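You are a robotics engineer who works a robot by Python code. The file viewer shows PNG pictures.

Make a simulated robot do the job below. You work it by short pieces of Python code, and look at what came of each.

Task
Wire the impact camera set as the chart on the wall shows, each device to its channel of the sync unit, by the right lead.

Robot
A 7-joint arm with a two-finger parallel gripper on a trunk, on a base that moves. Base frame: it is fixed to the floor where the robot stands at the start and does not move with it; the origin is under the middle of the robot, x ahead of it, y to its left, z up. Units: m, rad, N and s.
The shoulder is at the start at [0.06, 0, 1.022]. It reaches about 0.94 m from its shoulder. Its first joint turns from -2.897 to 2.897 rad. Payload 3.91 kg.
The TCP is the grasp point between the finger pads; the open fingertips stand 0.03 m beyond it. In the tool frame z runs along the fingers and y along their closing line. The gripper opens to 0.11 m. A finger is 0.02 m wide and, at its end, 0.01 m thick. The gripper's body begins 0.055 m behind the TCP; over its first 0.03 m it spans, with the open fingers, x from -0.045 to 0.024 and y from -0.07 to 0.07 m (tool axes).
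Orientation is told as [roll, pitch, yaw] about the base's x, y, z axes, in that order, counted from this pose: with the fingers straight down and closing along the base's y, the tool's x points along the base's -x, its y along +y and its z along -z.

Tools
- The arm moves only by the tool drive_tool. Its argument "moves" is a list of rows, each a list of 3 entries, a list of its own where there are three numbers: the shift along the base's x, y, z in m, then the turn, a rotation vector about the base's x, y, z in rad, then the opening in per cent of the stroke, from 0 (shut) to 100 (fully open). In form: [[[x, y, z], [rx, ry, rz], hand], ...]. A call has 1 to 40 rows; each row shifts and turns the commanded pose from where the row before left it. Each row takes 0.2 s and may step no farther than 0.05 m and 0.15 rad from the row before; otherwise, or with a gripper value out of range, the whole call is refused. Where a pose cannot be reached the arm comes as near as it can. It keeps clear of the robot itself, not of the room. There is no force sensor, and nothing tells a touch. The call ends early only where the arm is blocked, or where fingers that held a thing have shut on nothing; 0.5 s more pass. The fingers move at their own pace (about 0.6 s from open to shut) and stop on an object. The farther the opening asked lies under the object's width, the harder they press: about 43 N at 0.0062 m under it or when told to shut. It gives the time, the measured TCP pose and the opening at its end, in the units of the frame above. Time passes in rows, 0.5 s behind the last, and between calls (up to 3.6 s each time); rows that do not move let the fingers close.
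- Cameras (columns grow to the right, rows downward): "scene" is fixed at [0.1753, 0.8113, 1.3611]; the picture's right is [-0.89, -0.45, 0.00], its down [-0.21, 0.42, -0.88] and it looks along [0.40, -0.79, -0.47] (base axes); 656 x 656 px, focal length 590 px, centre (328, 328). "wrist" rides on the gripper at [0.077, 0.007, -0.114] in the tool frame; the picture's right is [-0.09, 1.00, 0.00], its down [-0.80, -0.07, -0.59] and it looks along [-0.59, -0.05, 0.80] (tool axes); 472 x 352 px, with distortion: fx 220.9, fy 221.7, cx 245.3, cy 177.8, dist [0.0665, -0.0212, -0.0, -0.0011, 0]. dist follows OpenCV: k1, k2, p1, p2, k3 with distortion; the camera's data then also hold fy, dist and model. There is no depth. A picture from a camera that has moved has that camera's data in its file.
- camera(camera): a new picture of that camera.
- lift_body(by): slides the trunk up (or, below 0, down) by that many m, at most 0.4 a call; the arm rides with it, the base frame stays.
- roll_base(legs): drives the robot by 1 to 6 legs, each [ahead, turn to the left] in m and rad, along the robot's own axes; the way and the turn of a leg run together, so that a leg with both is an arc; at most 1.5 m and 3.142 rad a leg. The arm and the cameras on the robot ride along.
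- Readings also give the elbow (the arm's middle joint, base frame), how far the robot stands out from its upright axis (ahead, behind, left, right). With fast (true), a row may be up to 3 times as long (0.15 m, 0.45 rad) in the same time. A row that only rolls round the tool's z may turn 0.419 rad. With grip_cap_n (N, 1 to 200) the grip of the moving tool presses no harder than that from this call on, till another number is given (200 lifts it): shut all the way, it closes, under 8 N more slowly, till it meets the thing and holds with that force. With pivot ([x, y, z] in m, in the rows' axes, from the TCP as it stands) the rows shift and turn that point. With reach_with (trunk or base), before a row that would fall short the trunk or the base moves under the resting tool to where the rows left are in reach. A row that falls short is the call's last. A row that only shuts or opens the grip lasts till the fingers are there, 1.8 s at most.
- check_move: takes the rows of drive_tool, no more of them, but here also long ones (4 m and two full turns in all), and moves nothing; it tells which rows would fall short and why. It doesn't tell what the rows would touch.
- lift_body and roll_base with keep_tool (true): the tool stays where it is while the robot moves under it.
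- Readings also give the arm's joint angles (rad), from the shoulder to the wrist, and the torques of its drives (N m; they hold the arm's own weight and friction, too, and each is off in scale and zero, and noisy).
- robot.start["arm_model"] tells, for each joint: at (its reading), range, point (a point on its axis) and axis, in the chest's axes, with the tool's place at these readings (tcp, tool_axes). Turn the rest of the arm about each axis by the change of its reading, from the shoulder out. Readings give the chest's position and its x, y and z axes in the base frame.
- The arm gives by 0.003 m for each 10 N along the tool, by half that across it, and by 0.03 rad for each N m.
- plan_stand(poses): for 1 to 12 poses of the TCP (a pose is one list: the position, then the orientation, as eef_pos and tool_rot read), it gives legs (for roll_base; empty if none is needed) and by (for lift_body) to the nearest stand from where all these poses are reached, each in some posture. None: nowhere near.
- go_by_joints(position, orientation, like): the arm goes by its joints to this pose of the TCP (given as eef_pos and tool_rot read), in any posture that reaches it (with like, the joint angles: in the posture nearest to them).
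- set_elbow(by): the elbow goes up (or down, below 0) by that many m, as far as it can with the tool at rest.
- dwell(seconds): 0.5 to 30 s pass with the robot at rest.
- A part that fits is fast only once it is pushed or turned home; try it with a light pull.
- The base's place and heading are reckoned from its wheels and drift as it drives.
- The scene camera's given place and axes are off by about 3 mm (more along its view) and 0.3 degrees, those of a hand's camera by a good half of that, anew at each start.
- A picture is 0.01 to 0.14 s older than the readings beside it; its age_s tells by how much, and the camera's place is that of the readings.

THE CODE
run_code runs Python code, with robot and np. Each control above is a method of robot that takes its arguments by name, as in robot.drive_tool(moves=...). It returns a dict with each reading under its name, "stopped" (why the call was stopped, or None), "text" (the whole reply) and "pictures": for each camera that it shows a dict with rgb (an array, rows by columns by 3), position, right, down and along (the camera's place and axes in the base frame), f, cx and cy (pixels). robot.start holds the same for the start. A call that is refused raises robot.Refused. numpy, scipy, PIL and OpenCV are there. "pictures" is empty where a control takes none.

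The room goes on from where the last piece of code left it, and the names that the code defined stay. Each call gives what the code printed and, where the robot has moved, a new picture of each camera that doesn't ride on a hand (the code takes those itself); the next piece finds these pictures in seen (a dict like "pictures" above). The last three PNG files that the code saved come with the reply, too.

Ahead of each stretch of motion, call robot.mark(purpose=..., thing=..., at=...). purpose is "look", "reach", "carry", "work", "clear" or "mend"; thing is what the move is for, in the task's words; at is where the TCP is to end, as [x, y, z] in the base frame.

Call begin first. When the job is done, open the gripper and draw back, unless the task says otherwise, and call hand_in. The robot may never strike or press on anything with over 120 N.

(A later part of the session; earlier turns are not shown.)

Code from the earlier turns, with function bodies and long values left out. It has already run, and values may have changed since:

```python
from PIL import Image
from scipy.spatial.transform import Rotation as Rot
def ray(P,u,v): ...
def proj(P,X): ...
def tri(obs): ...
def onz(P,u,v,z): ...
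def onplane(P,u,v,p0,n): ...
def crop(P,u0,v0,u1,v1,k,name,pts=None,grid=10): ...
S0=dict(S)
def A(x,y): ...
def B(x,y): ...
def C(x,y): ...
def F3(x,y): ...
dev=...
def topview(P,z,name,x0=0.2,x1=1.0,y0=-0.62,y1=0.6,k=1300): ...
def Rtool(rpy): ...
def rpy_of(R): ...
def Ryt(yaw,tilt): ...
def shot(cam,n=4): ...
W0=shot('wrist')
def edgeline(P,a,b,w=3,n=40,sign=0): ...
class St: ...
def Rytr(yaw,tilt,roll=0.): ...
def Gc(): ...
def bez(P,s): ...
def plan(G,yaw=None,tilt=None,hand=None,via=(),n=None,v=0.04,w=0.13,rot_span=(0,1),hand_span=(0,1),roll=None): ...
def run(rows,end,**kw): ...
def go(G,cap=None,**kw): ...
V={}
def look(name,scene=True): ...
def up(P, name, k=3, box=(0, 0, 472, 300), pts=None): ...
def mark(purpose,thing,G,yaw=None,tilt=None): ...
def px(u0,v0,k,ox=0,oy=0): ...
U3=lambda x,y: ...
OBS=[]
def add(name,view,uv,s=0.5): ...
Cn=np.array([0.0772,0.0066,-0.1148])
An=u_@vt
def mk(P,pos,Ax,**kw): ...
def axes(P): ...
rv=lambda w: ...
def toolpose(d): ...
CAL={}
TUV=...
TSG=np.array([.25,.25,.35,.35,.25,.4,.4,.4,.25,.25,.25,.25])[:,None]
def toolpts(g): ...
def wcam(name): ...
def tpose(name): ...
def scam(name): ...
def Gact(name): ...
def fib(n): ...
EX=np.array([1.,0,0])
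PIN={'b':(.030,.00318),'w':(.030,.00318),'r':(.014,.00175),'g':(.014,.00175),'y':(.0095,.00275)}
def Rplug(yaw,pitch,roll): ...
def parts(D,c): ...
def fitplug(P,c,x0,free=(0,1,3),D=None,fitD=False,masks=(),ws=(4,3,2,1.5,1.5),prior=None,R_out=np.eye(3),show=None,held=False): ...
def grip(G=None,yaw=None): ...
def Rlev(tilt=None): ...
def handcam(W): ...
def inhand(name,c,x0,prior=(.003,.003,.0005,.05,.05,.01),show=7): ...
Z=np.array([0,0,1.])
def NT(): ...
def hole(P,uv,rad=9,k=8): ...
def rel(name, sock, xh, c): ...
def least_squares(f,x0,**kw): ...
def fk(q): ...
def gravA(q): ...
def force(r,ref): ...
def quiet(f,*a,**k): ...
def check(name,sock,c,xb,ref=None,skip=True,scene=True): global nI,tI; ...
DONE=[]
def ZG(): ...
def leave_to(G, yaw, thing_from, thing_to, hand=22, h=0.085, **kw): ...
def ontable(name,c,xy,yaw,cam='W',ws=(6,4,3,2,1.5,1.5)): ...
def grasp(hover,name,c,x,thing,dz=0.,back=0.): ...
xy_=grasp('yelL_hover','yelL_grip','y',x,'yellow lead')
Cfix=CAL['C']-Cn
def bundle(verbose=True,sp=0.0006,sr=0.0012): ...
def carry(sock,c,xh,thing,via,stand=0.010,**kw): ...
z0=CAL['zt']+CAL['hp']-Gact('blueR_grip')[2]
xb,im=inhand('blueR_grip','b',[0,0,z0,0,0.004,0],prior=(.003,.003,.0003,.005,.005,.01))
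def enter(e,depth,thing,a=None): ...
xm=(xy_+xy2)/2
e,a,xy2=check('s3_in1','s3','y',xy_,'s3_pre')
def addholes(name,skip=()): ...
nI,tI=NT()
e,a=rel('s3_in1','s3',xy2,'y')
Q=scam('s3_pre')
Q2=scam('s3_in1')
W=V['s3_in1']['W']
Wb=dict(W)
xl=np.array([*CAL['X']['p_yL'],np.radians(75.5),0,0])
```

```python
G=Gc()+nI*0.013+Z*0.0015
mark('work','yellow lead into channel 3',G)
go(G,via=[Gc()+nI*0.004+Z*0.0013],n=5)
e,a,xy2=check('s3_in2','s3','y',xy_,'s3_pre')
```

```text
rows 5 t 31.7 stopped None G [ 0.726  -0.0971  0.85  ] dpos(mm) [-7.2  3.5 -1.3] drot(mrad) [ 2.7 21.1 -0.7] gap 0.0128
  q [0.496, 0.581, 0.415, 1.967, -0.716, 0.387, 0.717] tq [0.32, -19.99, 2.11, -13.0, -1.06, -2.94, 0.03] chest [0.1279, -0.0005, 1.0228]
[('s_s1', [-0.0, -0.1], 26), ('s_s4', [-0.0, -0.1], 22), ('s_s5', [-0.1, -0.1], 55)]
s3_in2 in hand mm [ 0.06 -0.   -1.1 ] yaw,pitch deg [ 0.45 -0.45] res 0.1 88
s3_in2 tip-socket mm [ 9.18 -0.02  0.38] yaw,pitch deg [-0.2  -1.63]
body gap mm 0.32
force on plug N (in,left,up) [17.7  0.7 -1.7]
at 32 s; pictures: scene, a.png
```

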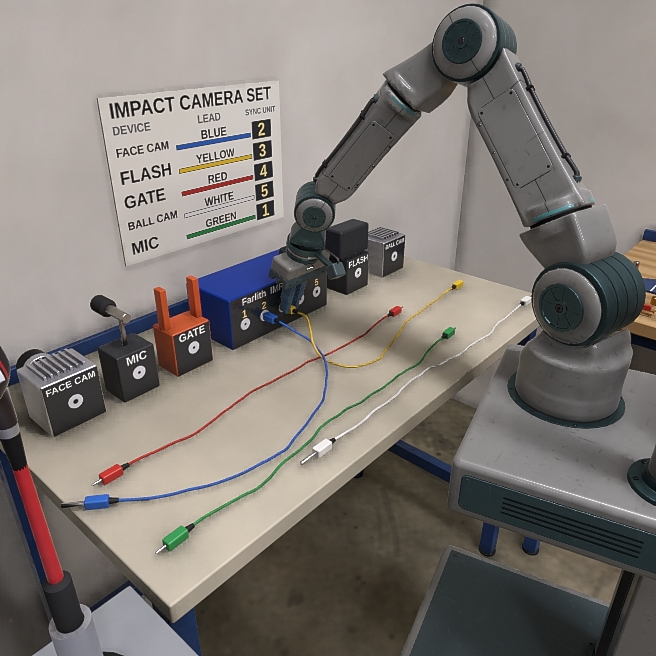

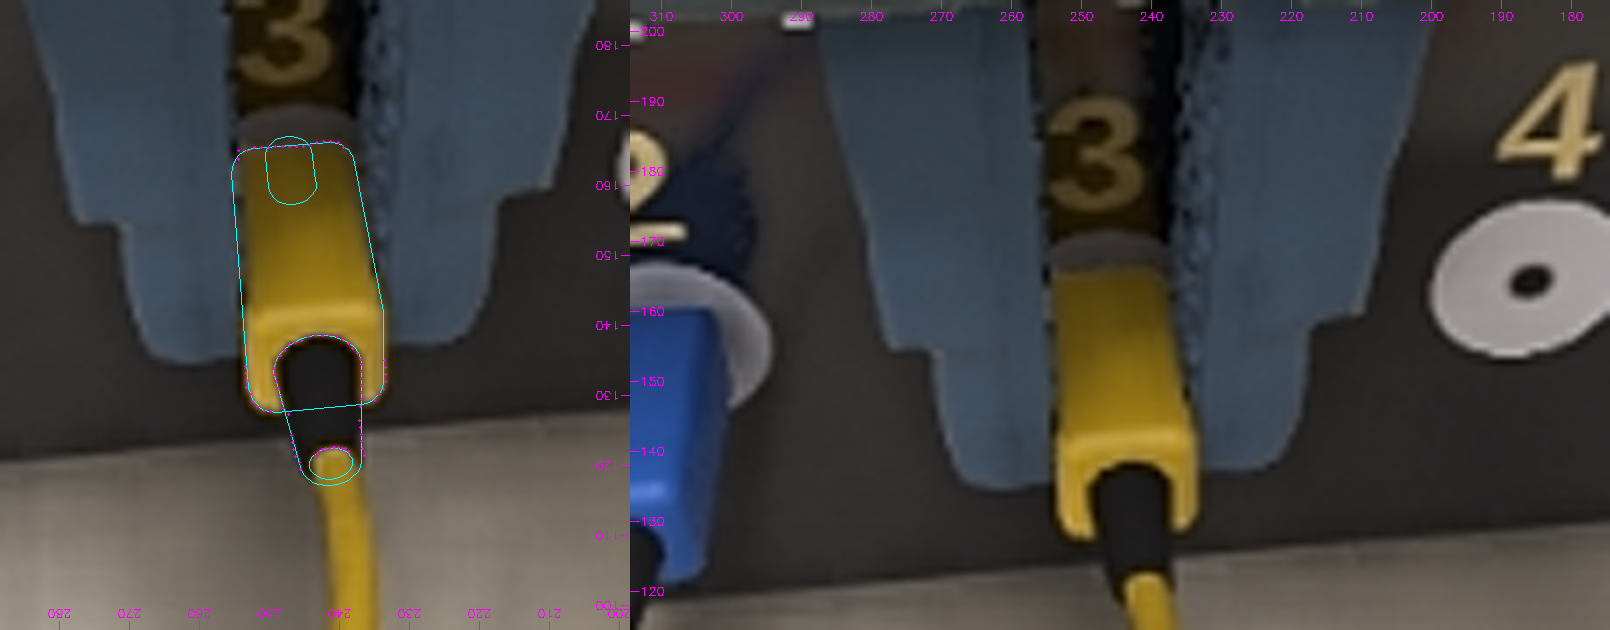

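```python
def pull(pre,inn,sock,c,xh,thing,amount=0.0014):
    # neutral command = where the hand really is, less its free offset
    off=Gact(pre)-V[pre]['G']; Gn=Gact(inn)-off; d=Gn-Gc(); print('deflection mm',(np.array([d@nI,d@tI,d[2]])*1e3).round(1))
    G=Gn-nI*amount-Z*0.0003
    mark('work',thing,G); go(G,n=3)
    return check(sock+'_pull',sock,c,xh,pre)
pull('s3_pre','s3_in2','s3','y',xy_,'yellow lead in channel 3, light pull')
topview(scam('s3_pull'),CAL['zt']+.005,'b.png');
```

```text
deflection mm [-7.6 -0.  -0.6]
rows 3 t 32.4 stopped None G [ 0.7172 -0.0948  0.8491] dpos(mm) [ 1.2  1.3 -0.9] drot(mrad) [2.  3.7 1.7] gap 0.0128
  q [0.48, 0.569, 0.396, 1.986, -0.73, 0.358, 0.738] tq [0.03, -18.02, 1.85, -5.66, -0.3, -0.28, 0.06] chest [0.129, 0.0006, 1.0218]
[('s_s1', [-0.7, -0.9], 26), ('s_s4', [-0.8, -0.8], 23), ('s_s5', [-0.7, -0.7], 56)]
s3_pull in hand mm [ 0.08  0.01 -1.1 ] yaw,pitch deg [ 0.47 -0.34] res 0.11 89
s3_pull tip-socket mm [ 9.19 -0.07  0.53] yaw,pitch deg [-0.13 -0.62]
body gap mm 0.31
force on plug N (in,left,up) [ 1.2 -0.2  0. ]
at 32 s; pictures: scene, a.png, b.png
```

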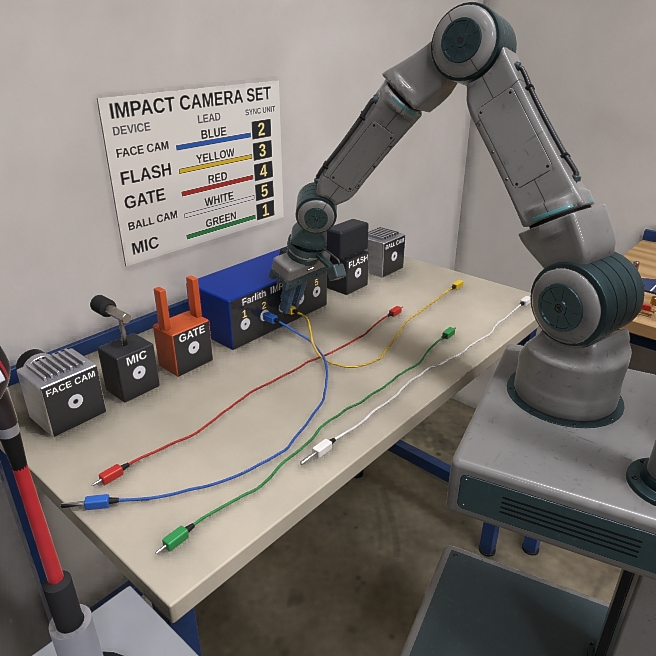

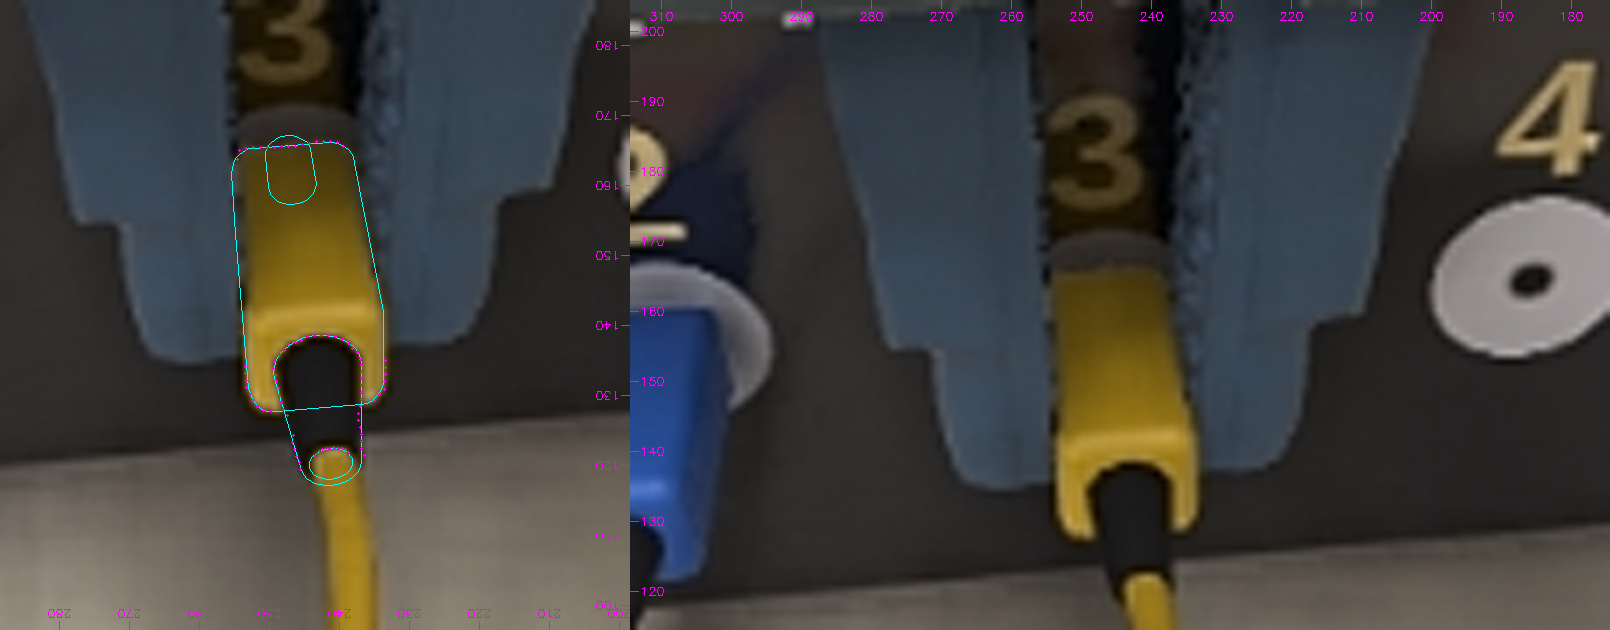

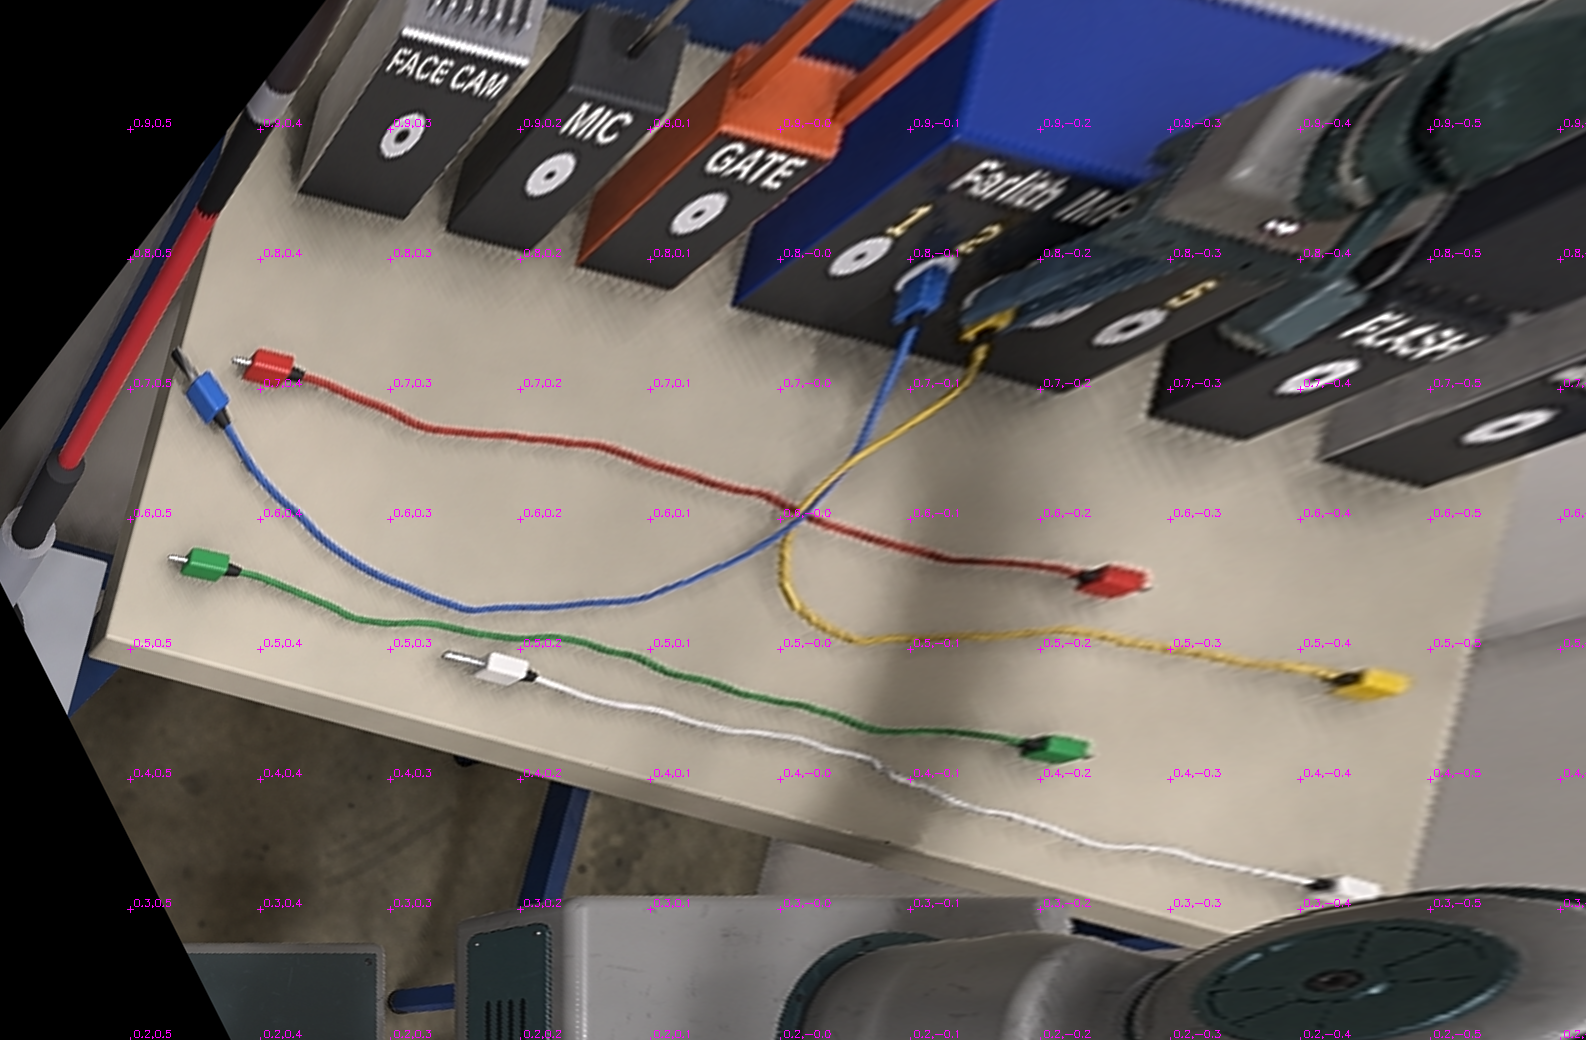

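```python
go(Gc()-nI*0.0013,n=1)
check('s3_pull2','s3','y',xy_,'s3_pre');
```

```text
rows 1 t 32.7 stopped None G [ 0.716  -0.0944  0.8491] dpos(mm) [2.8 0.5 0.1] drot(mrad) [4.2 1.  1.7] gap 0.0128
  q [0.476, 0.565, 0.389, 1.99, -0.735, 0.349, 0.744] tq [-0.18, -17.28, 1.76, -4.0, -0.07, 0.27, 0.04] chest [0.1293, 0.0004, 1.0218]
[('s_s1', [-0.2, 1.1], 27), ('s_s4', [-0.2, 0.9], 23), ('s_s5', [-0.1, 0.9], 57)]
s3_pull2 in hand mm [ 0.13  0.03 -1.11] yaw,pitch deg [ 0.53 -0.42] res 0.12 88
s3_pull2 tip-socket mm [ 9.23 -0.07  0.52] yaw,pitch deg [-0.1  -0.48]
body gap mm 0.27
force on plug N (in,left,up) [-2.1 -0.2 -0.3]
at 33 s; pictures: scene, a.png
```

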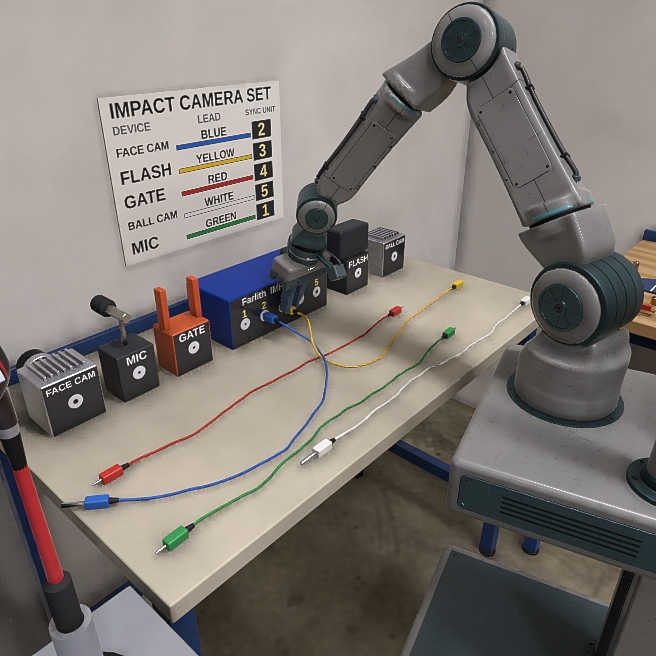

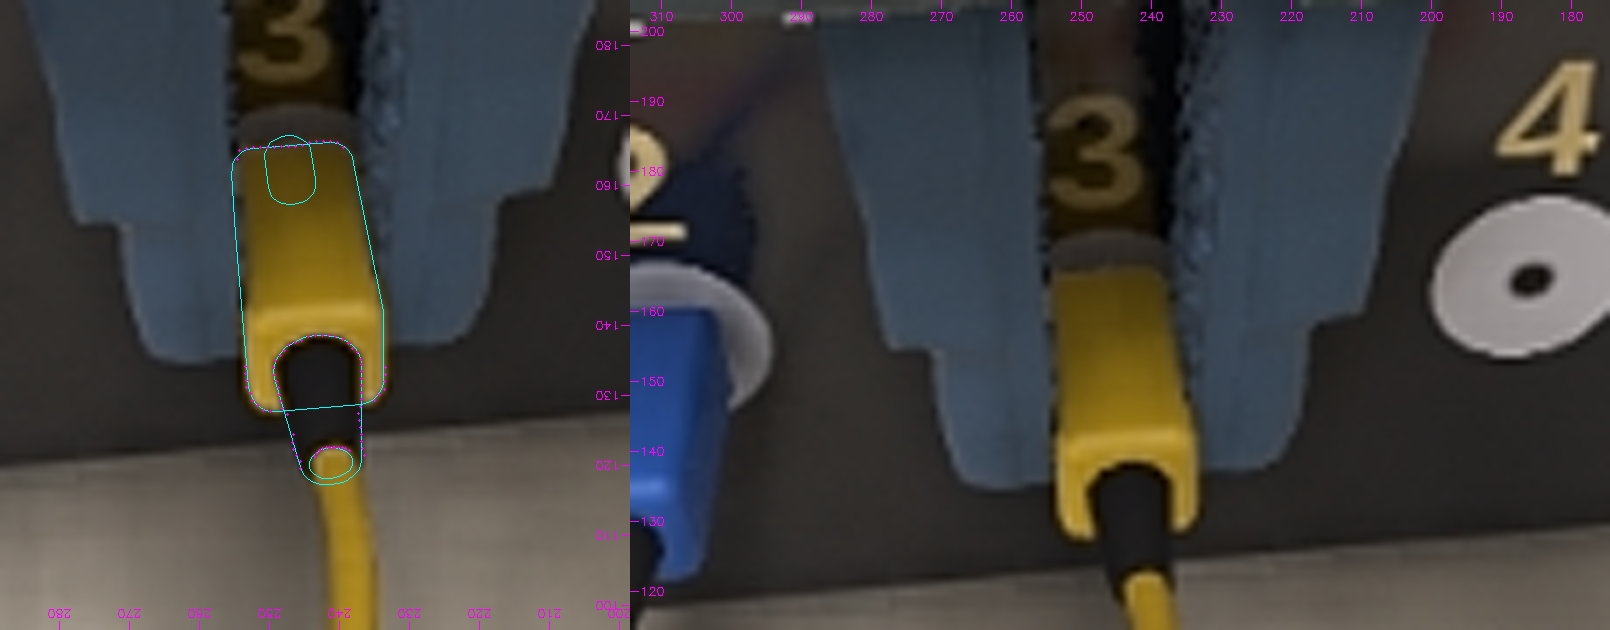

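```python
DONE.append('s3')
x,_=ontable('s3_pull','r',[0.7165,0.394],np.radians(77),'S')
d=np.array([np.cos(x[3]),np.sin(x[3]),0])
leave_to(x[:3]+Z*0.04-d*0.008,x[3],'yellow lead','red lead',hand=24)
W=look('redL_hover'); addholes('redL_hover'); 
x,im=ontable('redL_hover','r',x[:2],x[3]); Image.fromarray(im).save('b.png'); up(W,'a.png');
```

```text
s3_pull r [0.7161 0.3942 0.81  ] 75.67 0.15 99
rows 1 t 33.3 stopped None G [ 0.716  -0.0944  0.8491] dpos(mm) [1.  1.4 0.3] drot(mrad) [ 0.7 -1.1  0.7] gap 0.0268
  q [0.473, 0.56, 0.384, 1.998, -0.737, 0.342, 0.749] tq [0.25, -17.44, 2.26, -5.07, -0.07, -0.15, -0.01] chest [0.1288, 0.0005, 1.0218]
every row is in reach
rows 24 t 38.5 stopped None G [0.7141 0.3864 0.85  ] dpos(mm) [-0.4  1.9 -0.6] drot(mrad) [-3.7 -2.   0.3] gap 0.0268
  q [0.014, 1.052, 0.988, 1.454, -0.84, 0.799, -0.236] tq [-0.33, -21.57, 7.25, -4.18, -0.09, -0.4, 0.09] chest [0.129, 0.001, 1.0221]
 cam in cmd tool [  74.0762    6.6915 -115.0205] [-0.5916 -0.0529  0.8044] [-0.0833  0.9964  0.0043]
[('s_face', [1.3, 0.4], 112)]
redL_hover r [0.7163 0.3939 0.81  ] 75.95 0.15 145
at 39 s; pictures: scene, b.png, a.png
```

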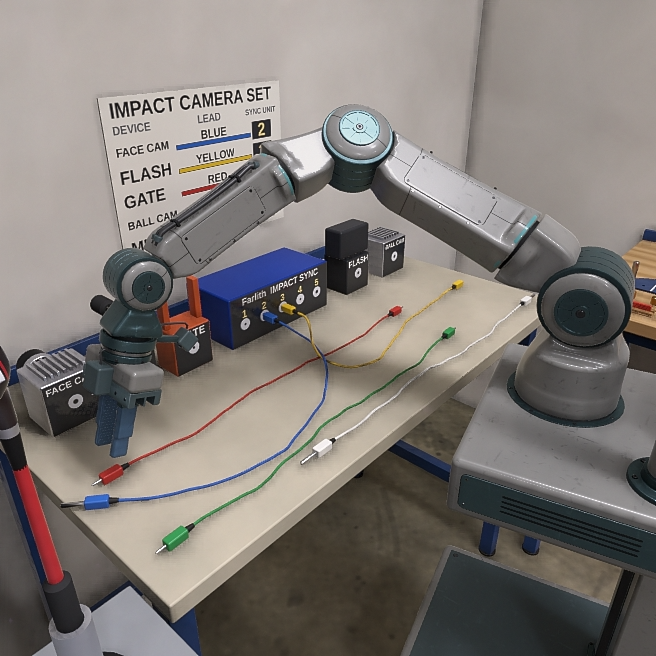

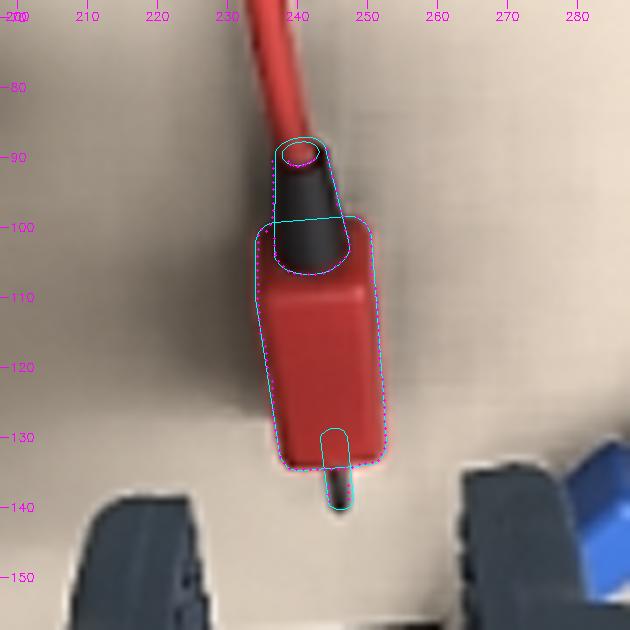

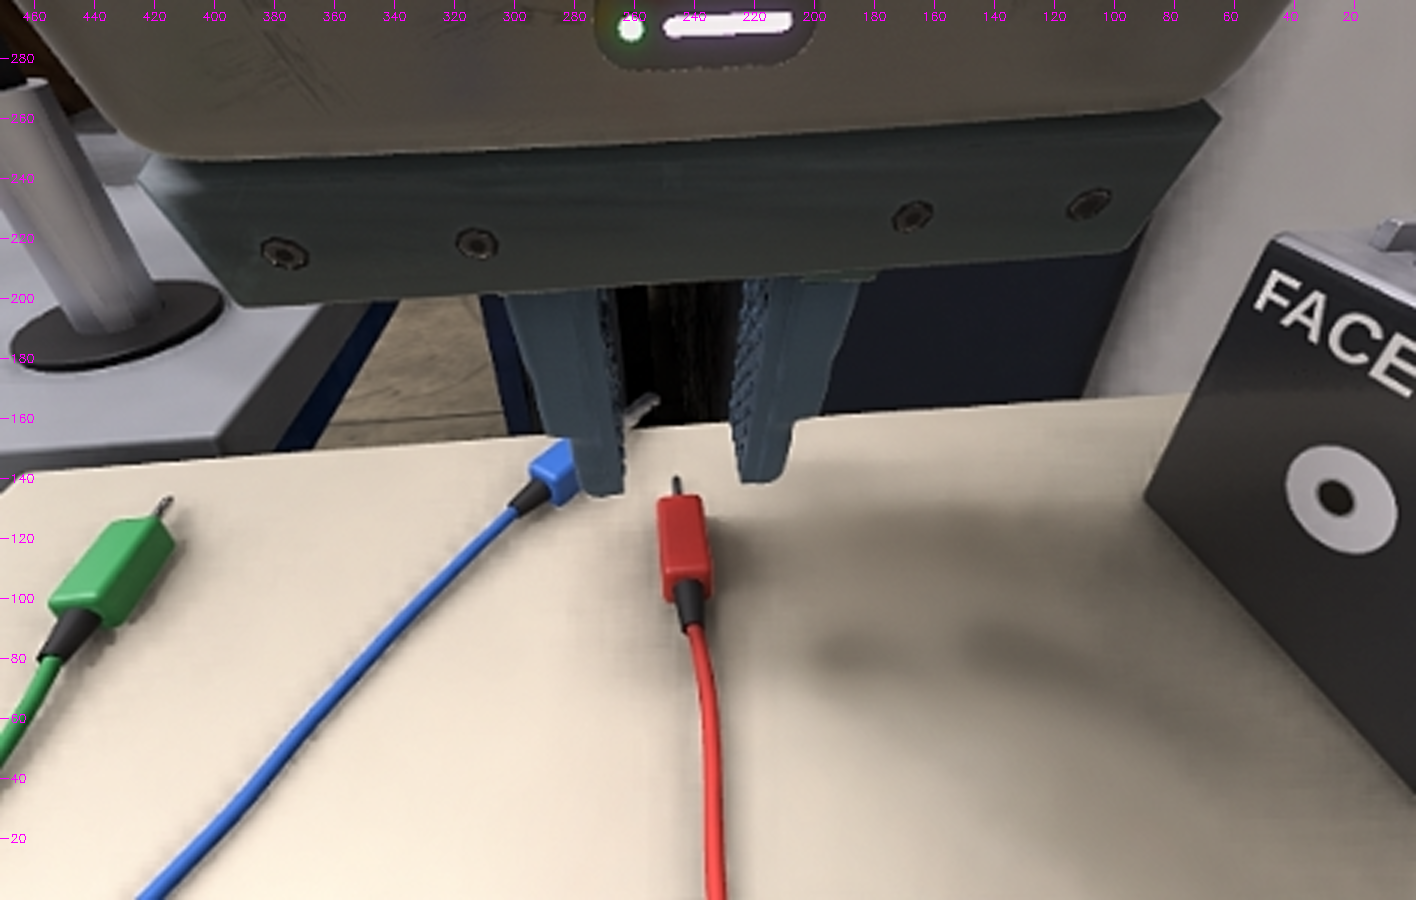

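```python
add('t_faceL','redL_hover',U3(1144,498),.7); add('t_faceL','S',dev['face'][0])
add('p_rL','redL_hover',proj(wcam('redL_hover'),x[:3]),.2)
xs,_=ontable('s3_pull','r',[0.7165,0.394],np.radians(77),'S'); add('p_rL','S',proj(CAL['cs']['S'],xs[:3]),.2)
xg,_=ontable('s3_pull','g',[0.565,0.443],np.radians(77),'S'); add('p_gL','S',proj(CAL['cs']['S'],xg[:3]),.2)
xg,_=ontable('redL_hover','g',xg[:2],xg[3]); add('p_gL','redL_hover',proj(wcam('redL_hover'),xg[:3]),.2)
bundle('redL_hover'); nI,tI=NT()
print('holder',tri([(CAL['cs']['S'],71,623),(wcam('redL_hover'),*U3(10,85))]))
x,im=ontable('redL_hover','r',x[:2],x[3])
xr=grasp('redL_hover','redL_grip','r',x,'red lead')
```

```text
s3_pull r [0.7161 0.3942 0.81  ] 75.67 0.15 99
s3_pull g [0.5653 0.4432 0.81  ] 77.49 0.11 115
redL_hover g [0.5659 0.442  0.81  ] 77.97 0.11 179
cost 37.1 n 250 zt,hp,hs,yaw,d,pitch [ 0.8043  0.0055  0.0429 -0.2573  0.735   0.0499]
redL_hover rms 0.12 [] [ 0.1 -0.2  0.2  0.1  0.3 -0.6]
rolled rms 0.23 [('p_yL', array([-1. , -0.3]))] [ 0.2 -0.3  0.  -0.4 -0.5  0.2]
holder (array([0.5188, 0.6217, 0.9066]), [0.0032, 0.0032])
redL_hover r [0.7164 0.394  0.8098] 75.94 0.14 143
off [0.2775 1.9912 0.5193]
rows 7 t 40.4 stopped None G [0.7162 0.3921 0.8104] dpos(mm) [-0.1  1.7 -0. ] drot(mrad) [-2.5 -1.3  3.1] gap 0.0126
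  q [-0.019, 1.11, 0.937, 1.44, -0.867, 0.744, -0.232] tq [0.11, -22.35, 7.41, -4.16, 0.02, -0.33, 0.08] chest [0.129, 0.0011, 1.022]
z0 -0.0009587022011153801
redL_grip in hand mm [ 0.57  0.01 -0.51] yaw,pitch deg [-0.23  0.45] res 0.12 90
at 40 s; pictures: scene, a.png
```

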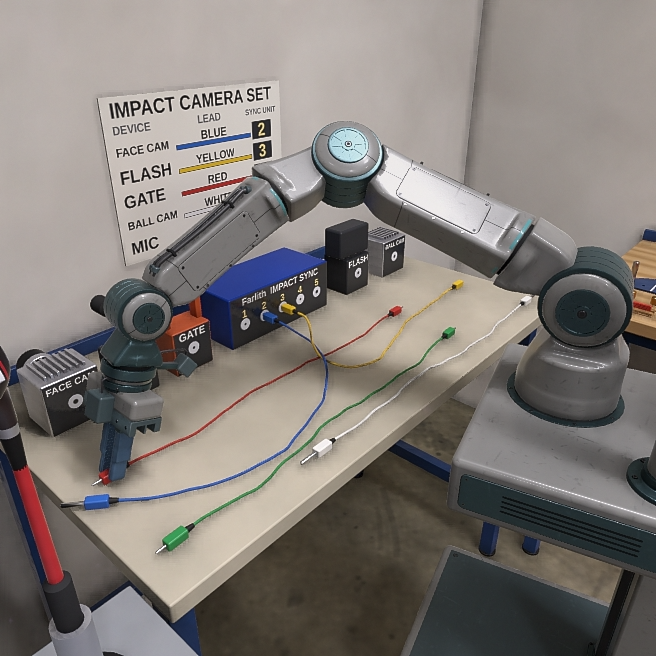

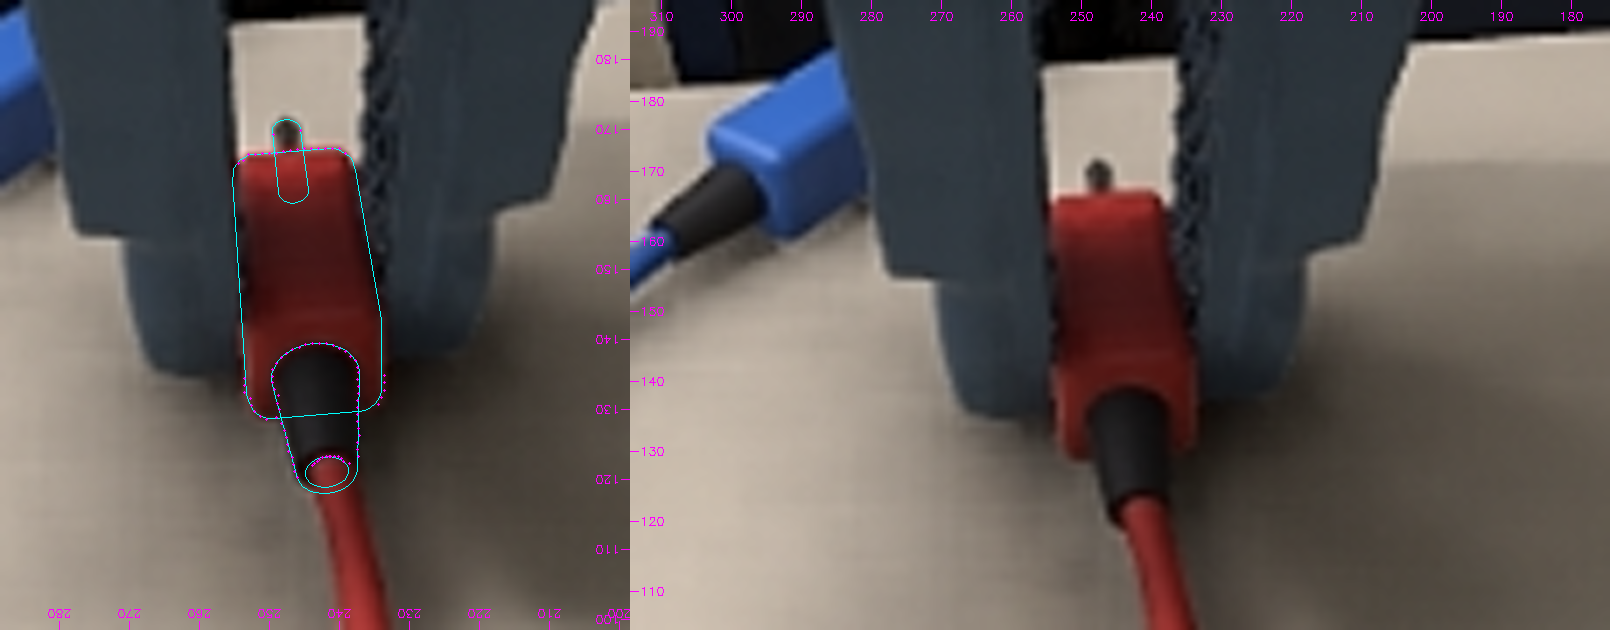

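```python
carry('gate','r',xr,'red lead to GATE',lambda g0,G:[g0+Z*0.14,(g0+G)/2+Z*0.16-nI*0.01,G-nI*0.04+Z*0.06])
e,a,xr2=check('gate_pre','gate','r',xr,skip=False); P=wcam('gate_pre'); up(V['gate_pre']['W'],'b.png',pts=proj(P,[v for k,v in CAL['X'].items() if k[0]=='t']));
```

```text
every row is in reach
rows 21 t 45.0 stopped None G [0.7512 0.1242 0.8477] dpos(mm) [ 1.1  0.7 -0.6] drot(mrad) [-3.6  1.   2. ] gap 0.0126
  q [-0.002, 0.66, 0.38, 1.813, -0.846, 0.553, 1.232] tq [0.48, -19.44, 2.4, -5.51, -0.17, -0.01, 0.02] chest [0.1298, 0.001, 1.0215]
[('s_gate', [-0.4, 0.0], 20), ('s_mic', [-0.7, 0.1], 23), ('s_s1', [-0.1, 0.1], 19)]
gate_pre in hand mm [ 0.46 -0.1  -0.39] yaw,pitch deg [0.14 0.4 ] res 0.13 90
gate_pre tip-socket mm [-9.82 -0.44 -0.04] yaw,pitch deg [-0.03  0.33]
body gap mm 23.82
at 45 s; pictures: scene, a.png, b.png
```

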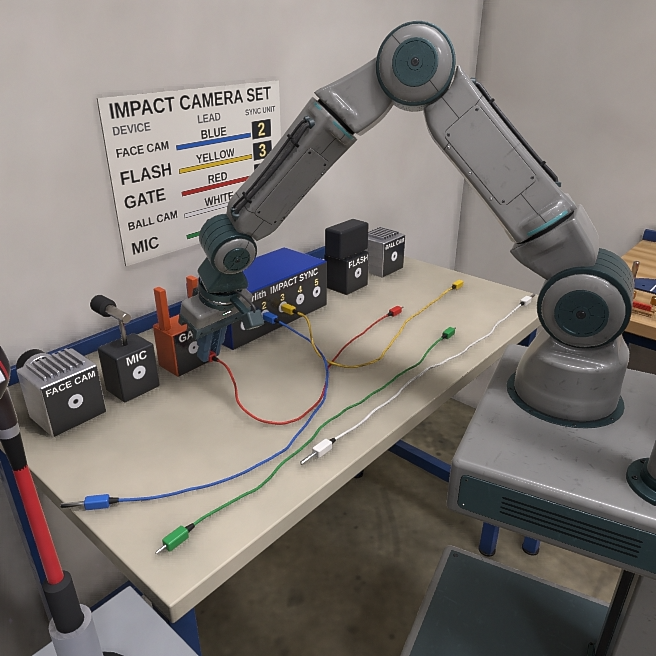

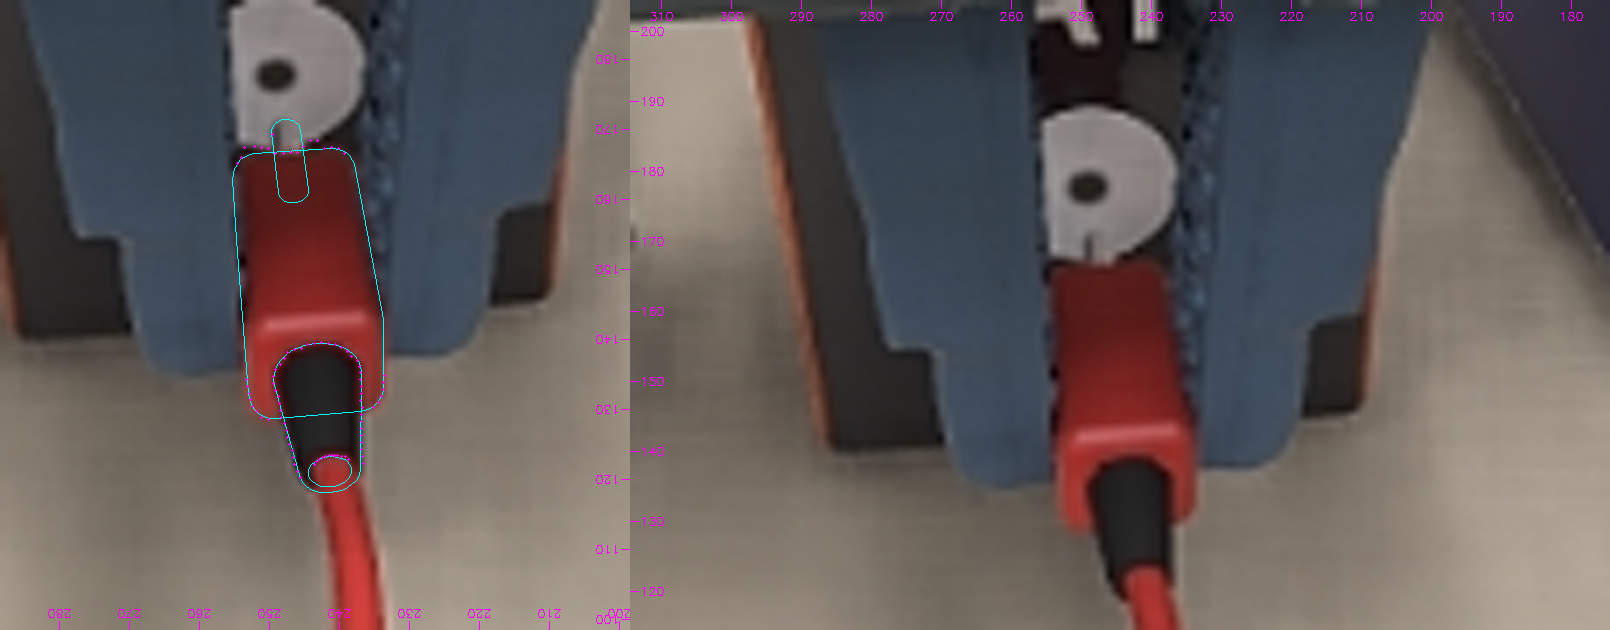

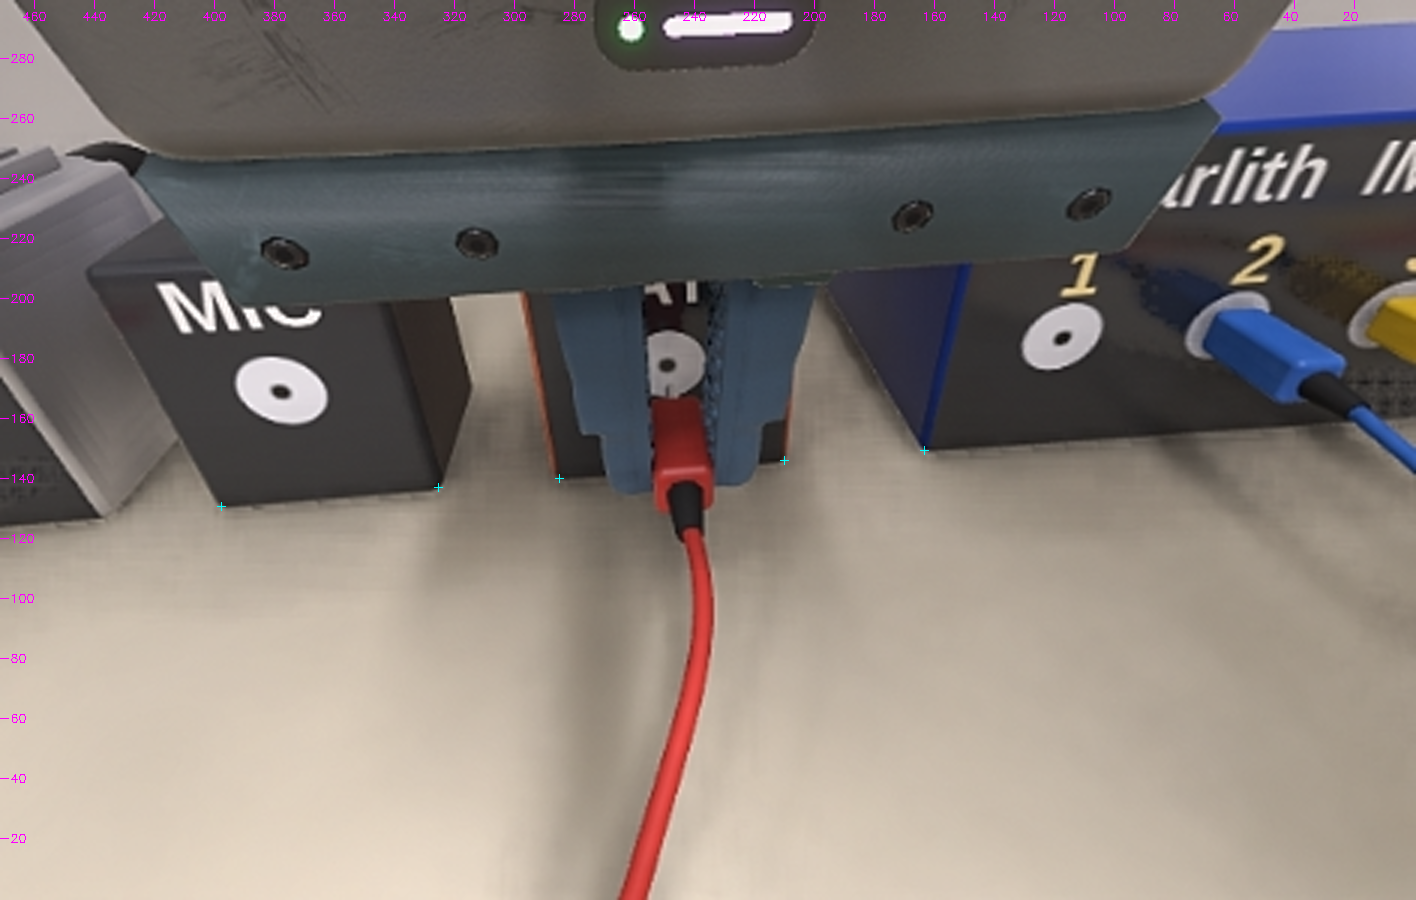

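```python
ZB=0.0003
def insert(sock,c,xh,e,thing):
    e=e.copy(); e[2]-=ZB
    enter(e,0.005,thing)
    e1,a,x=check(sock+'_in1',sock,c,xh,sock+'_pre',scene=False)
    if e1[0]<0.0022 or abs(e1[1])>0.0007 or abs(e1[2]-ZB)>0.001: print('NOT ENTERED?'); return False
    d=PIN[c][0]-0.005; G=Gc()+nI*(d+0.008)+Z*0.0015
    mark('work',thing,G)
    go(G,via=[Gc()+nI*max(d-0.004,0.003)+Z*(0.001 if d<.012 else 0)],n=5 if d<.012 else 8)
    check(sock+'_in2',sock,c,xh,sock+'_pre'); return True
insert('gate','r',xr,e,'red lead into GATE')
P=wcam('gate_in2'); up(V['gate_in2']['W'],'b.png',pts=proj(P,[v for k,v in CAL['X'].items() if k[0]=='t']));
```

```text
rows 5 t 46.3 stopped None G [0.7657 0.1209 0.8481] dpos(mm) [-0.4  0.8  0.2] drot(mrad) [-1.2  6.6  3.3] gap 0.0126
  q [0.014, 0.684, 0.393, 1.763, -0.827, 0.579, 1.189] tq [0.34, -20.45, 2.41, -7.05, -0.56, -0.45, 0.0] chest [0.1296, 0.0009, 1.0215]
[('s_mic', [0.3, 0.0], 25), ('s_s1', [0.0, 0.0], 21)]
gate_in1 in hand mm [ 0.33  0.   -0.41] yaw,pitch deg [0.39 0.12] res 0.11 91
gate_in1 tip-socket mm [ 3.68 -0.16  0.53] yaw,pitch deg [ 0.   -0.25]
body gap mm 10.32
force on plug N (in,left,up) [ 2.9  1.3 -0. ]
rows 5 t 47.5 stopped None G [0.7821 0.1166 0.8496] dpos(mm) [-6.7  2.9  0.8] drot(mrad) [-1.9 22.3 -1.3] gap 0.0126
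  q [0.033, 0.712, 0.41, 1.71, -0.799, 0.616, 1.14] tq [3.1, -23.95, 0.65, -13.12, -2.14, -2.11, -0.03] chest [0.1277, 0.0009, 1.0214]
[('s_mic', [0.9, 0.3], 27), ('s_s1', [-0.8, 0.2], 21)]
gate_in2 in hand mm [ 0.22  0.06 -0.4 ] yaw,pitch deg [ 0.58 -0.21] res 0.1 88
gate_in2 tip-socket mm [13.58  0.06  0.32] yaw,pitch deg [-0.2  -1.46]
body gap mm 0.42
force on plug N (in,left,up) [16.1  2.8  1.3]
at 48 s; pictures: scene, a.png, b.png
```

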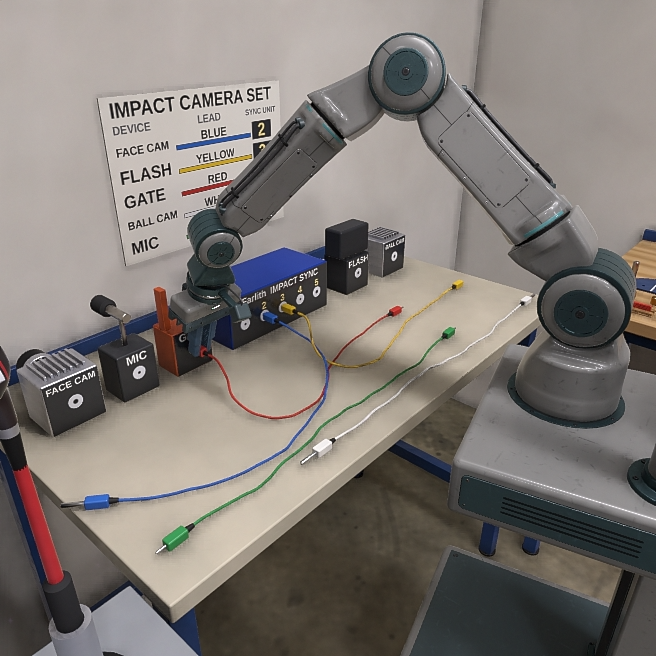

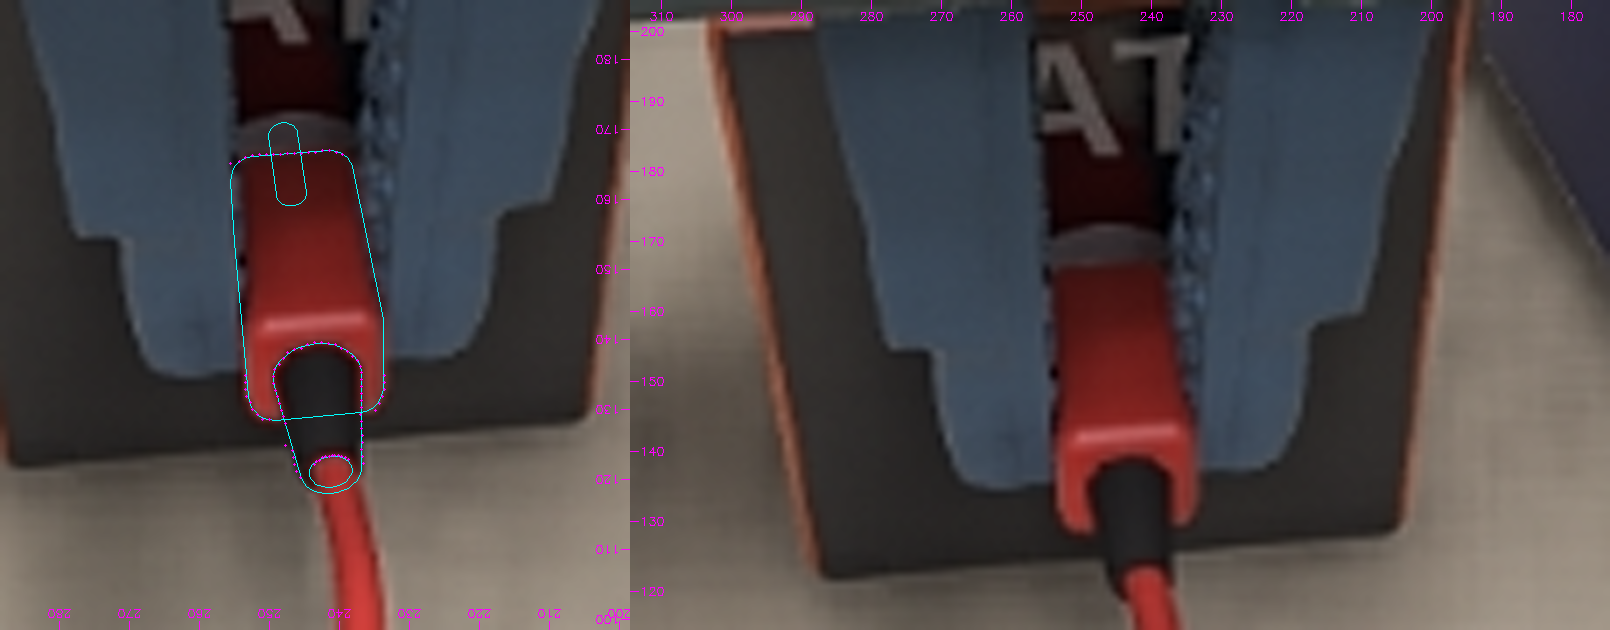

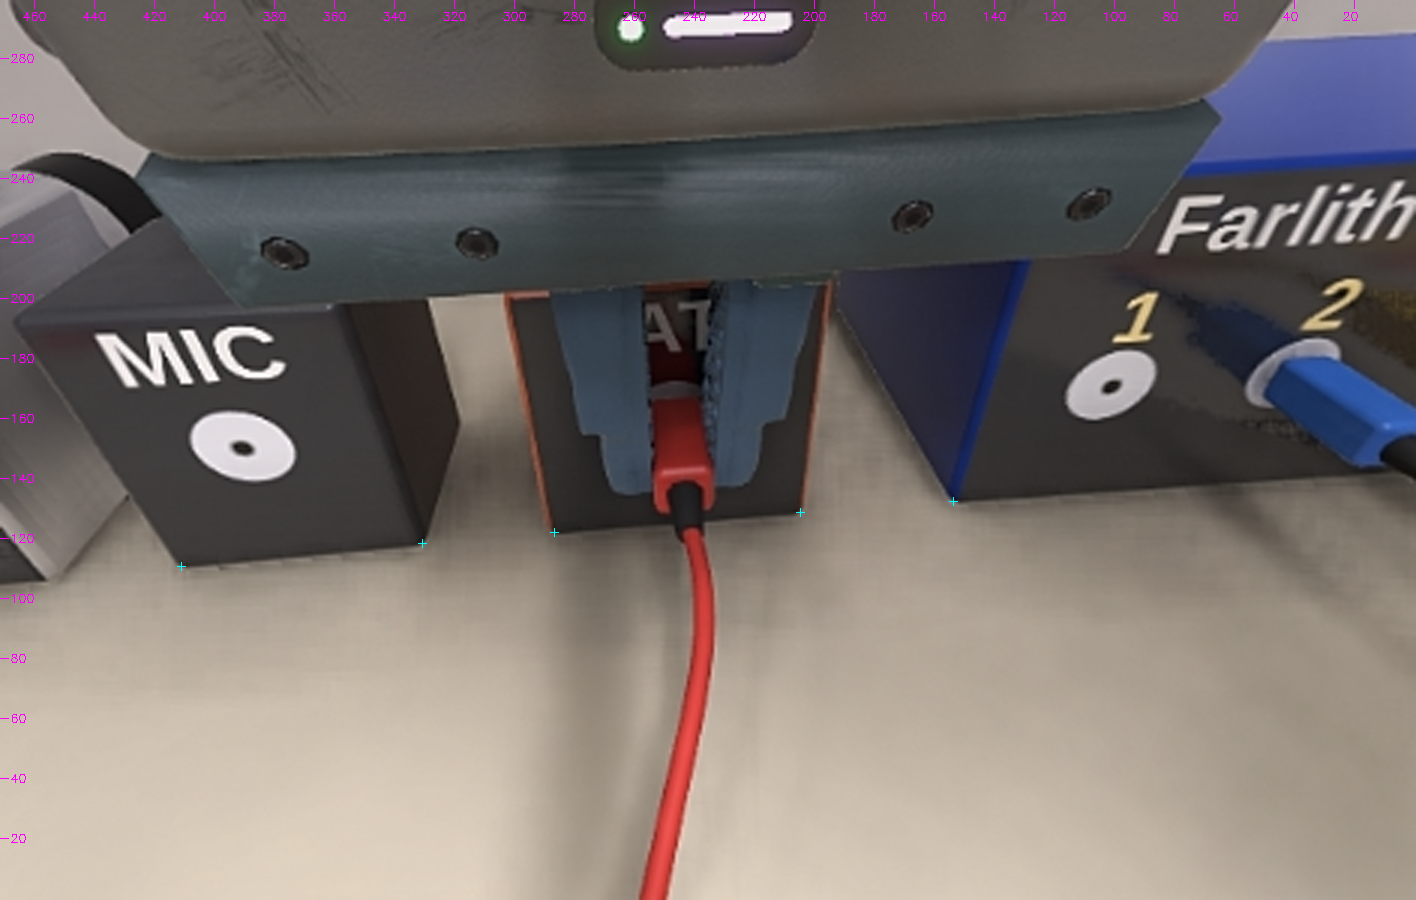

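```python
e,a,_=pull('gate_pre','gate_in2','gate','r',xr,'red lead in GATE, light pull',0.0024)
x,_=ontable('gate_pull','b',[0.692,0.441],np.radians(32),'S')
crop(scam('gate_pull'),50,480,130,525,14,'b.png',proj(CAL['cs']['S'],[x[:3]+Rplug(*x[3:])@EX*s for s in(-.027,.015,.045)]));
```

```text
deflection mm [-8.1 -0.  -0.6]
rows 3 t 48.3 stopped None G [0.772  0.1192 0.8487] dpos(mm) [ 3.6 -0.8  0.5] drot(mrad) [-1.   3.4 -0.3] gap 0.0126
  q [0.017, 0.7, 0.391, 1.733, -0.819, 0.586, 1.169] tq [-1.32, -21.68, 3.56, -5.43, -0.06, -0.06, 0.08] chest [0.1294, 0.0008, 1.022]
[('s_mic', [-1.1, 1.6], 27), ('s_s1', [0.7, 1.1], 22)]
gate_pull in hand mm [ 0.28  0.03 -0.41] yaw,pitch deg [ 0.44 -0.16] res 0.1 88
gate_pull tip-socket mm [13.75 -0.04  0.39] yaw,pitch deg [-0.14 -0.32]
body gap mm 0.25
force on plug N (in,left,up) [-3.4  0.8  3.3]
gate_pull b [0.6941 0.4414 0.8099] 35.13 0.14 132
at 48 s; pictures: scene, a.png, b.png
```

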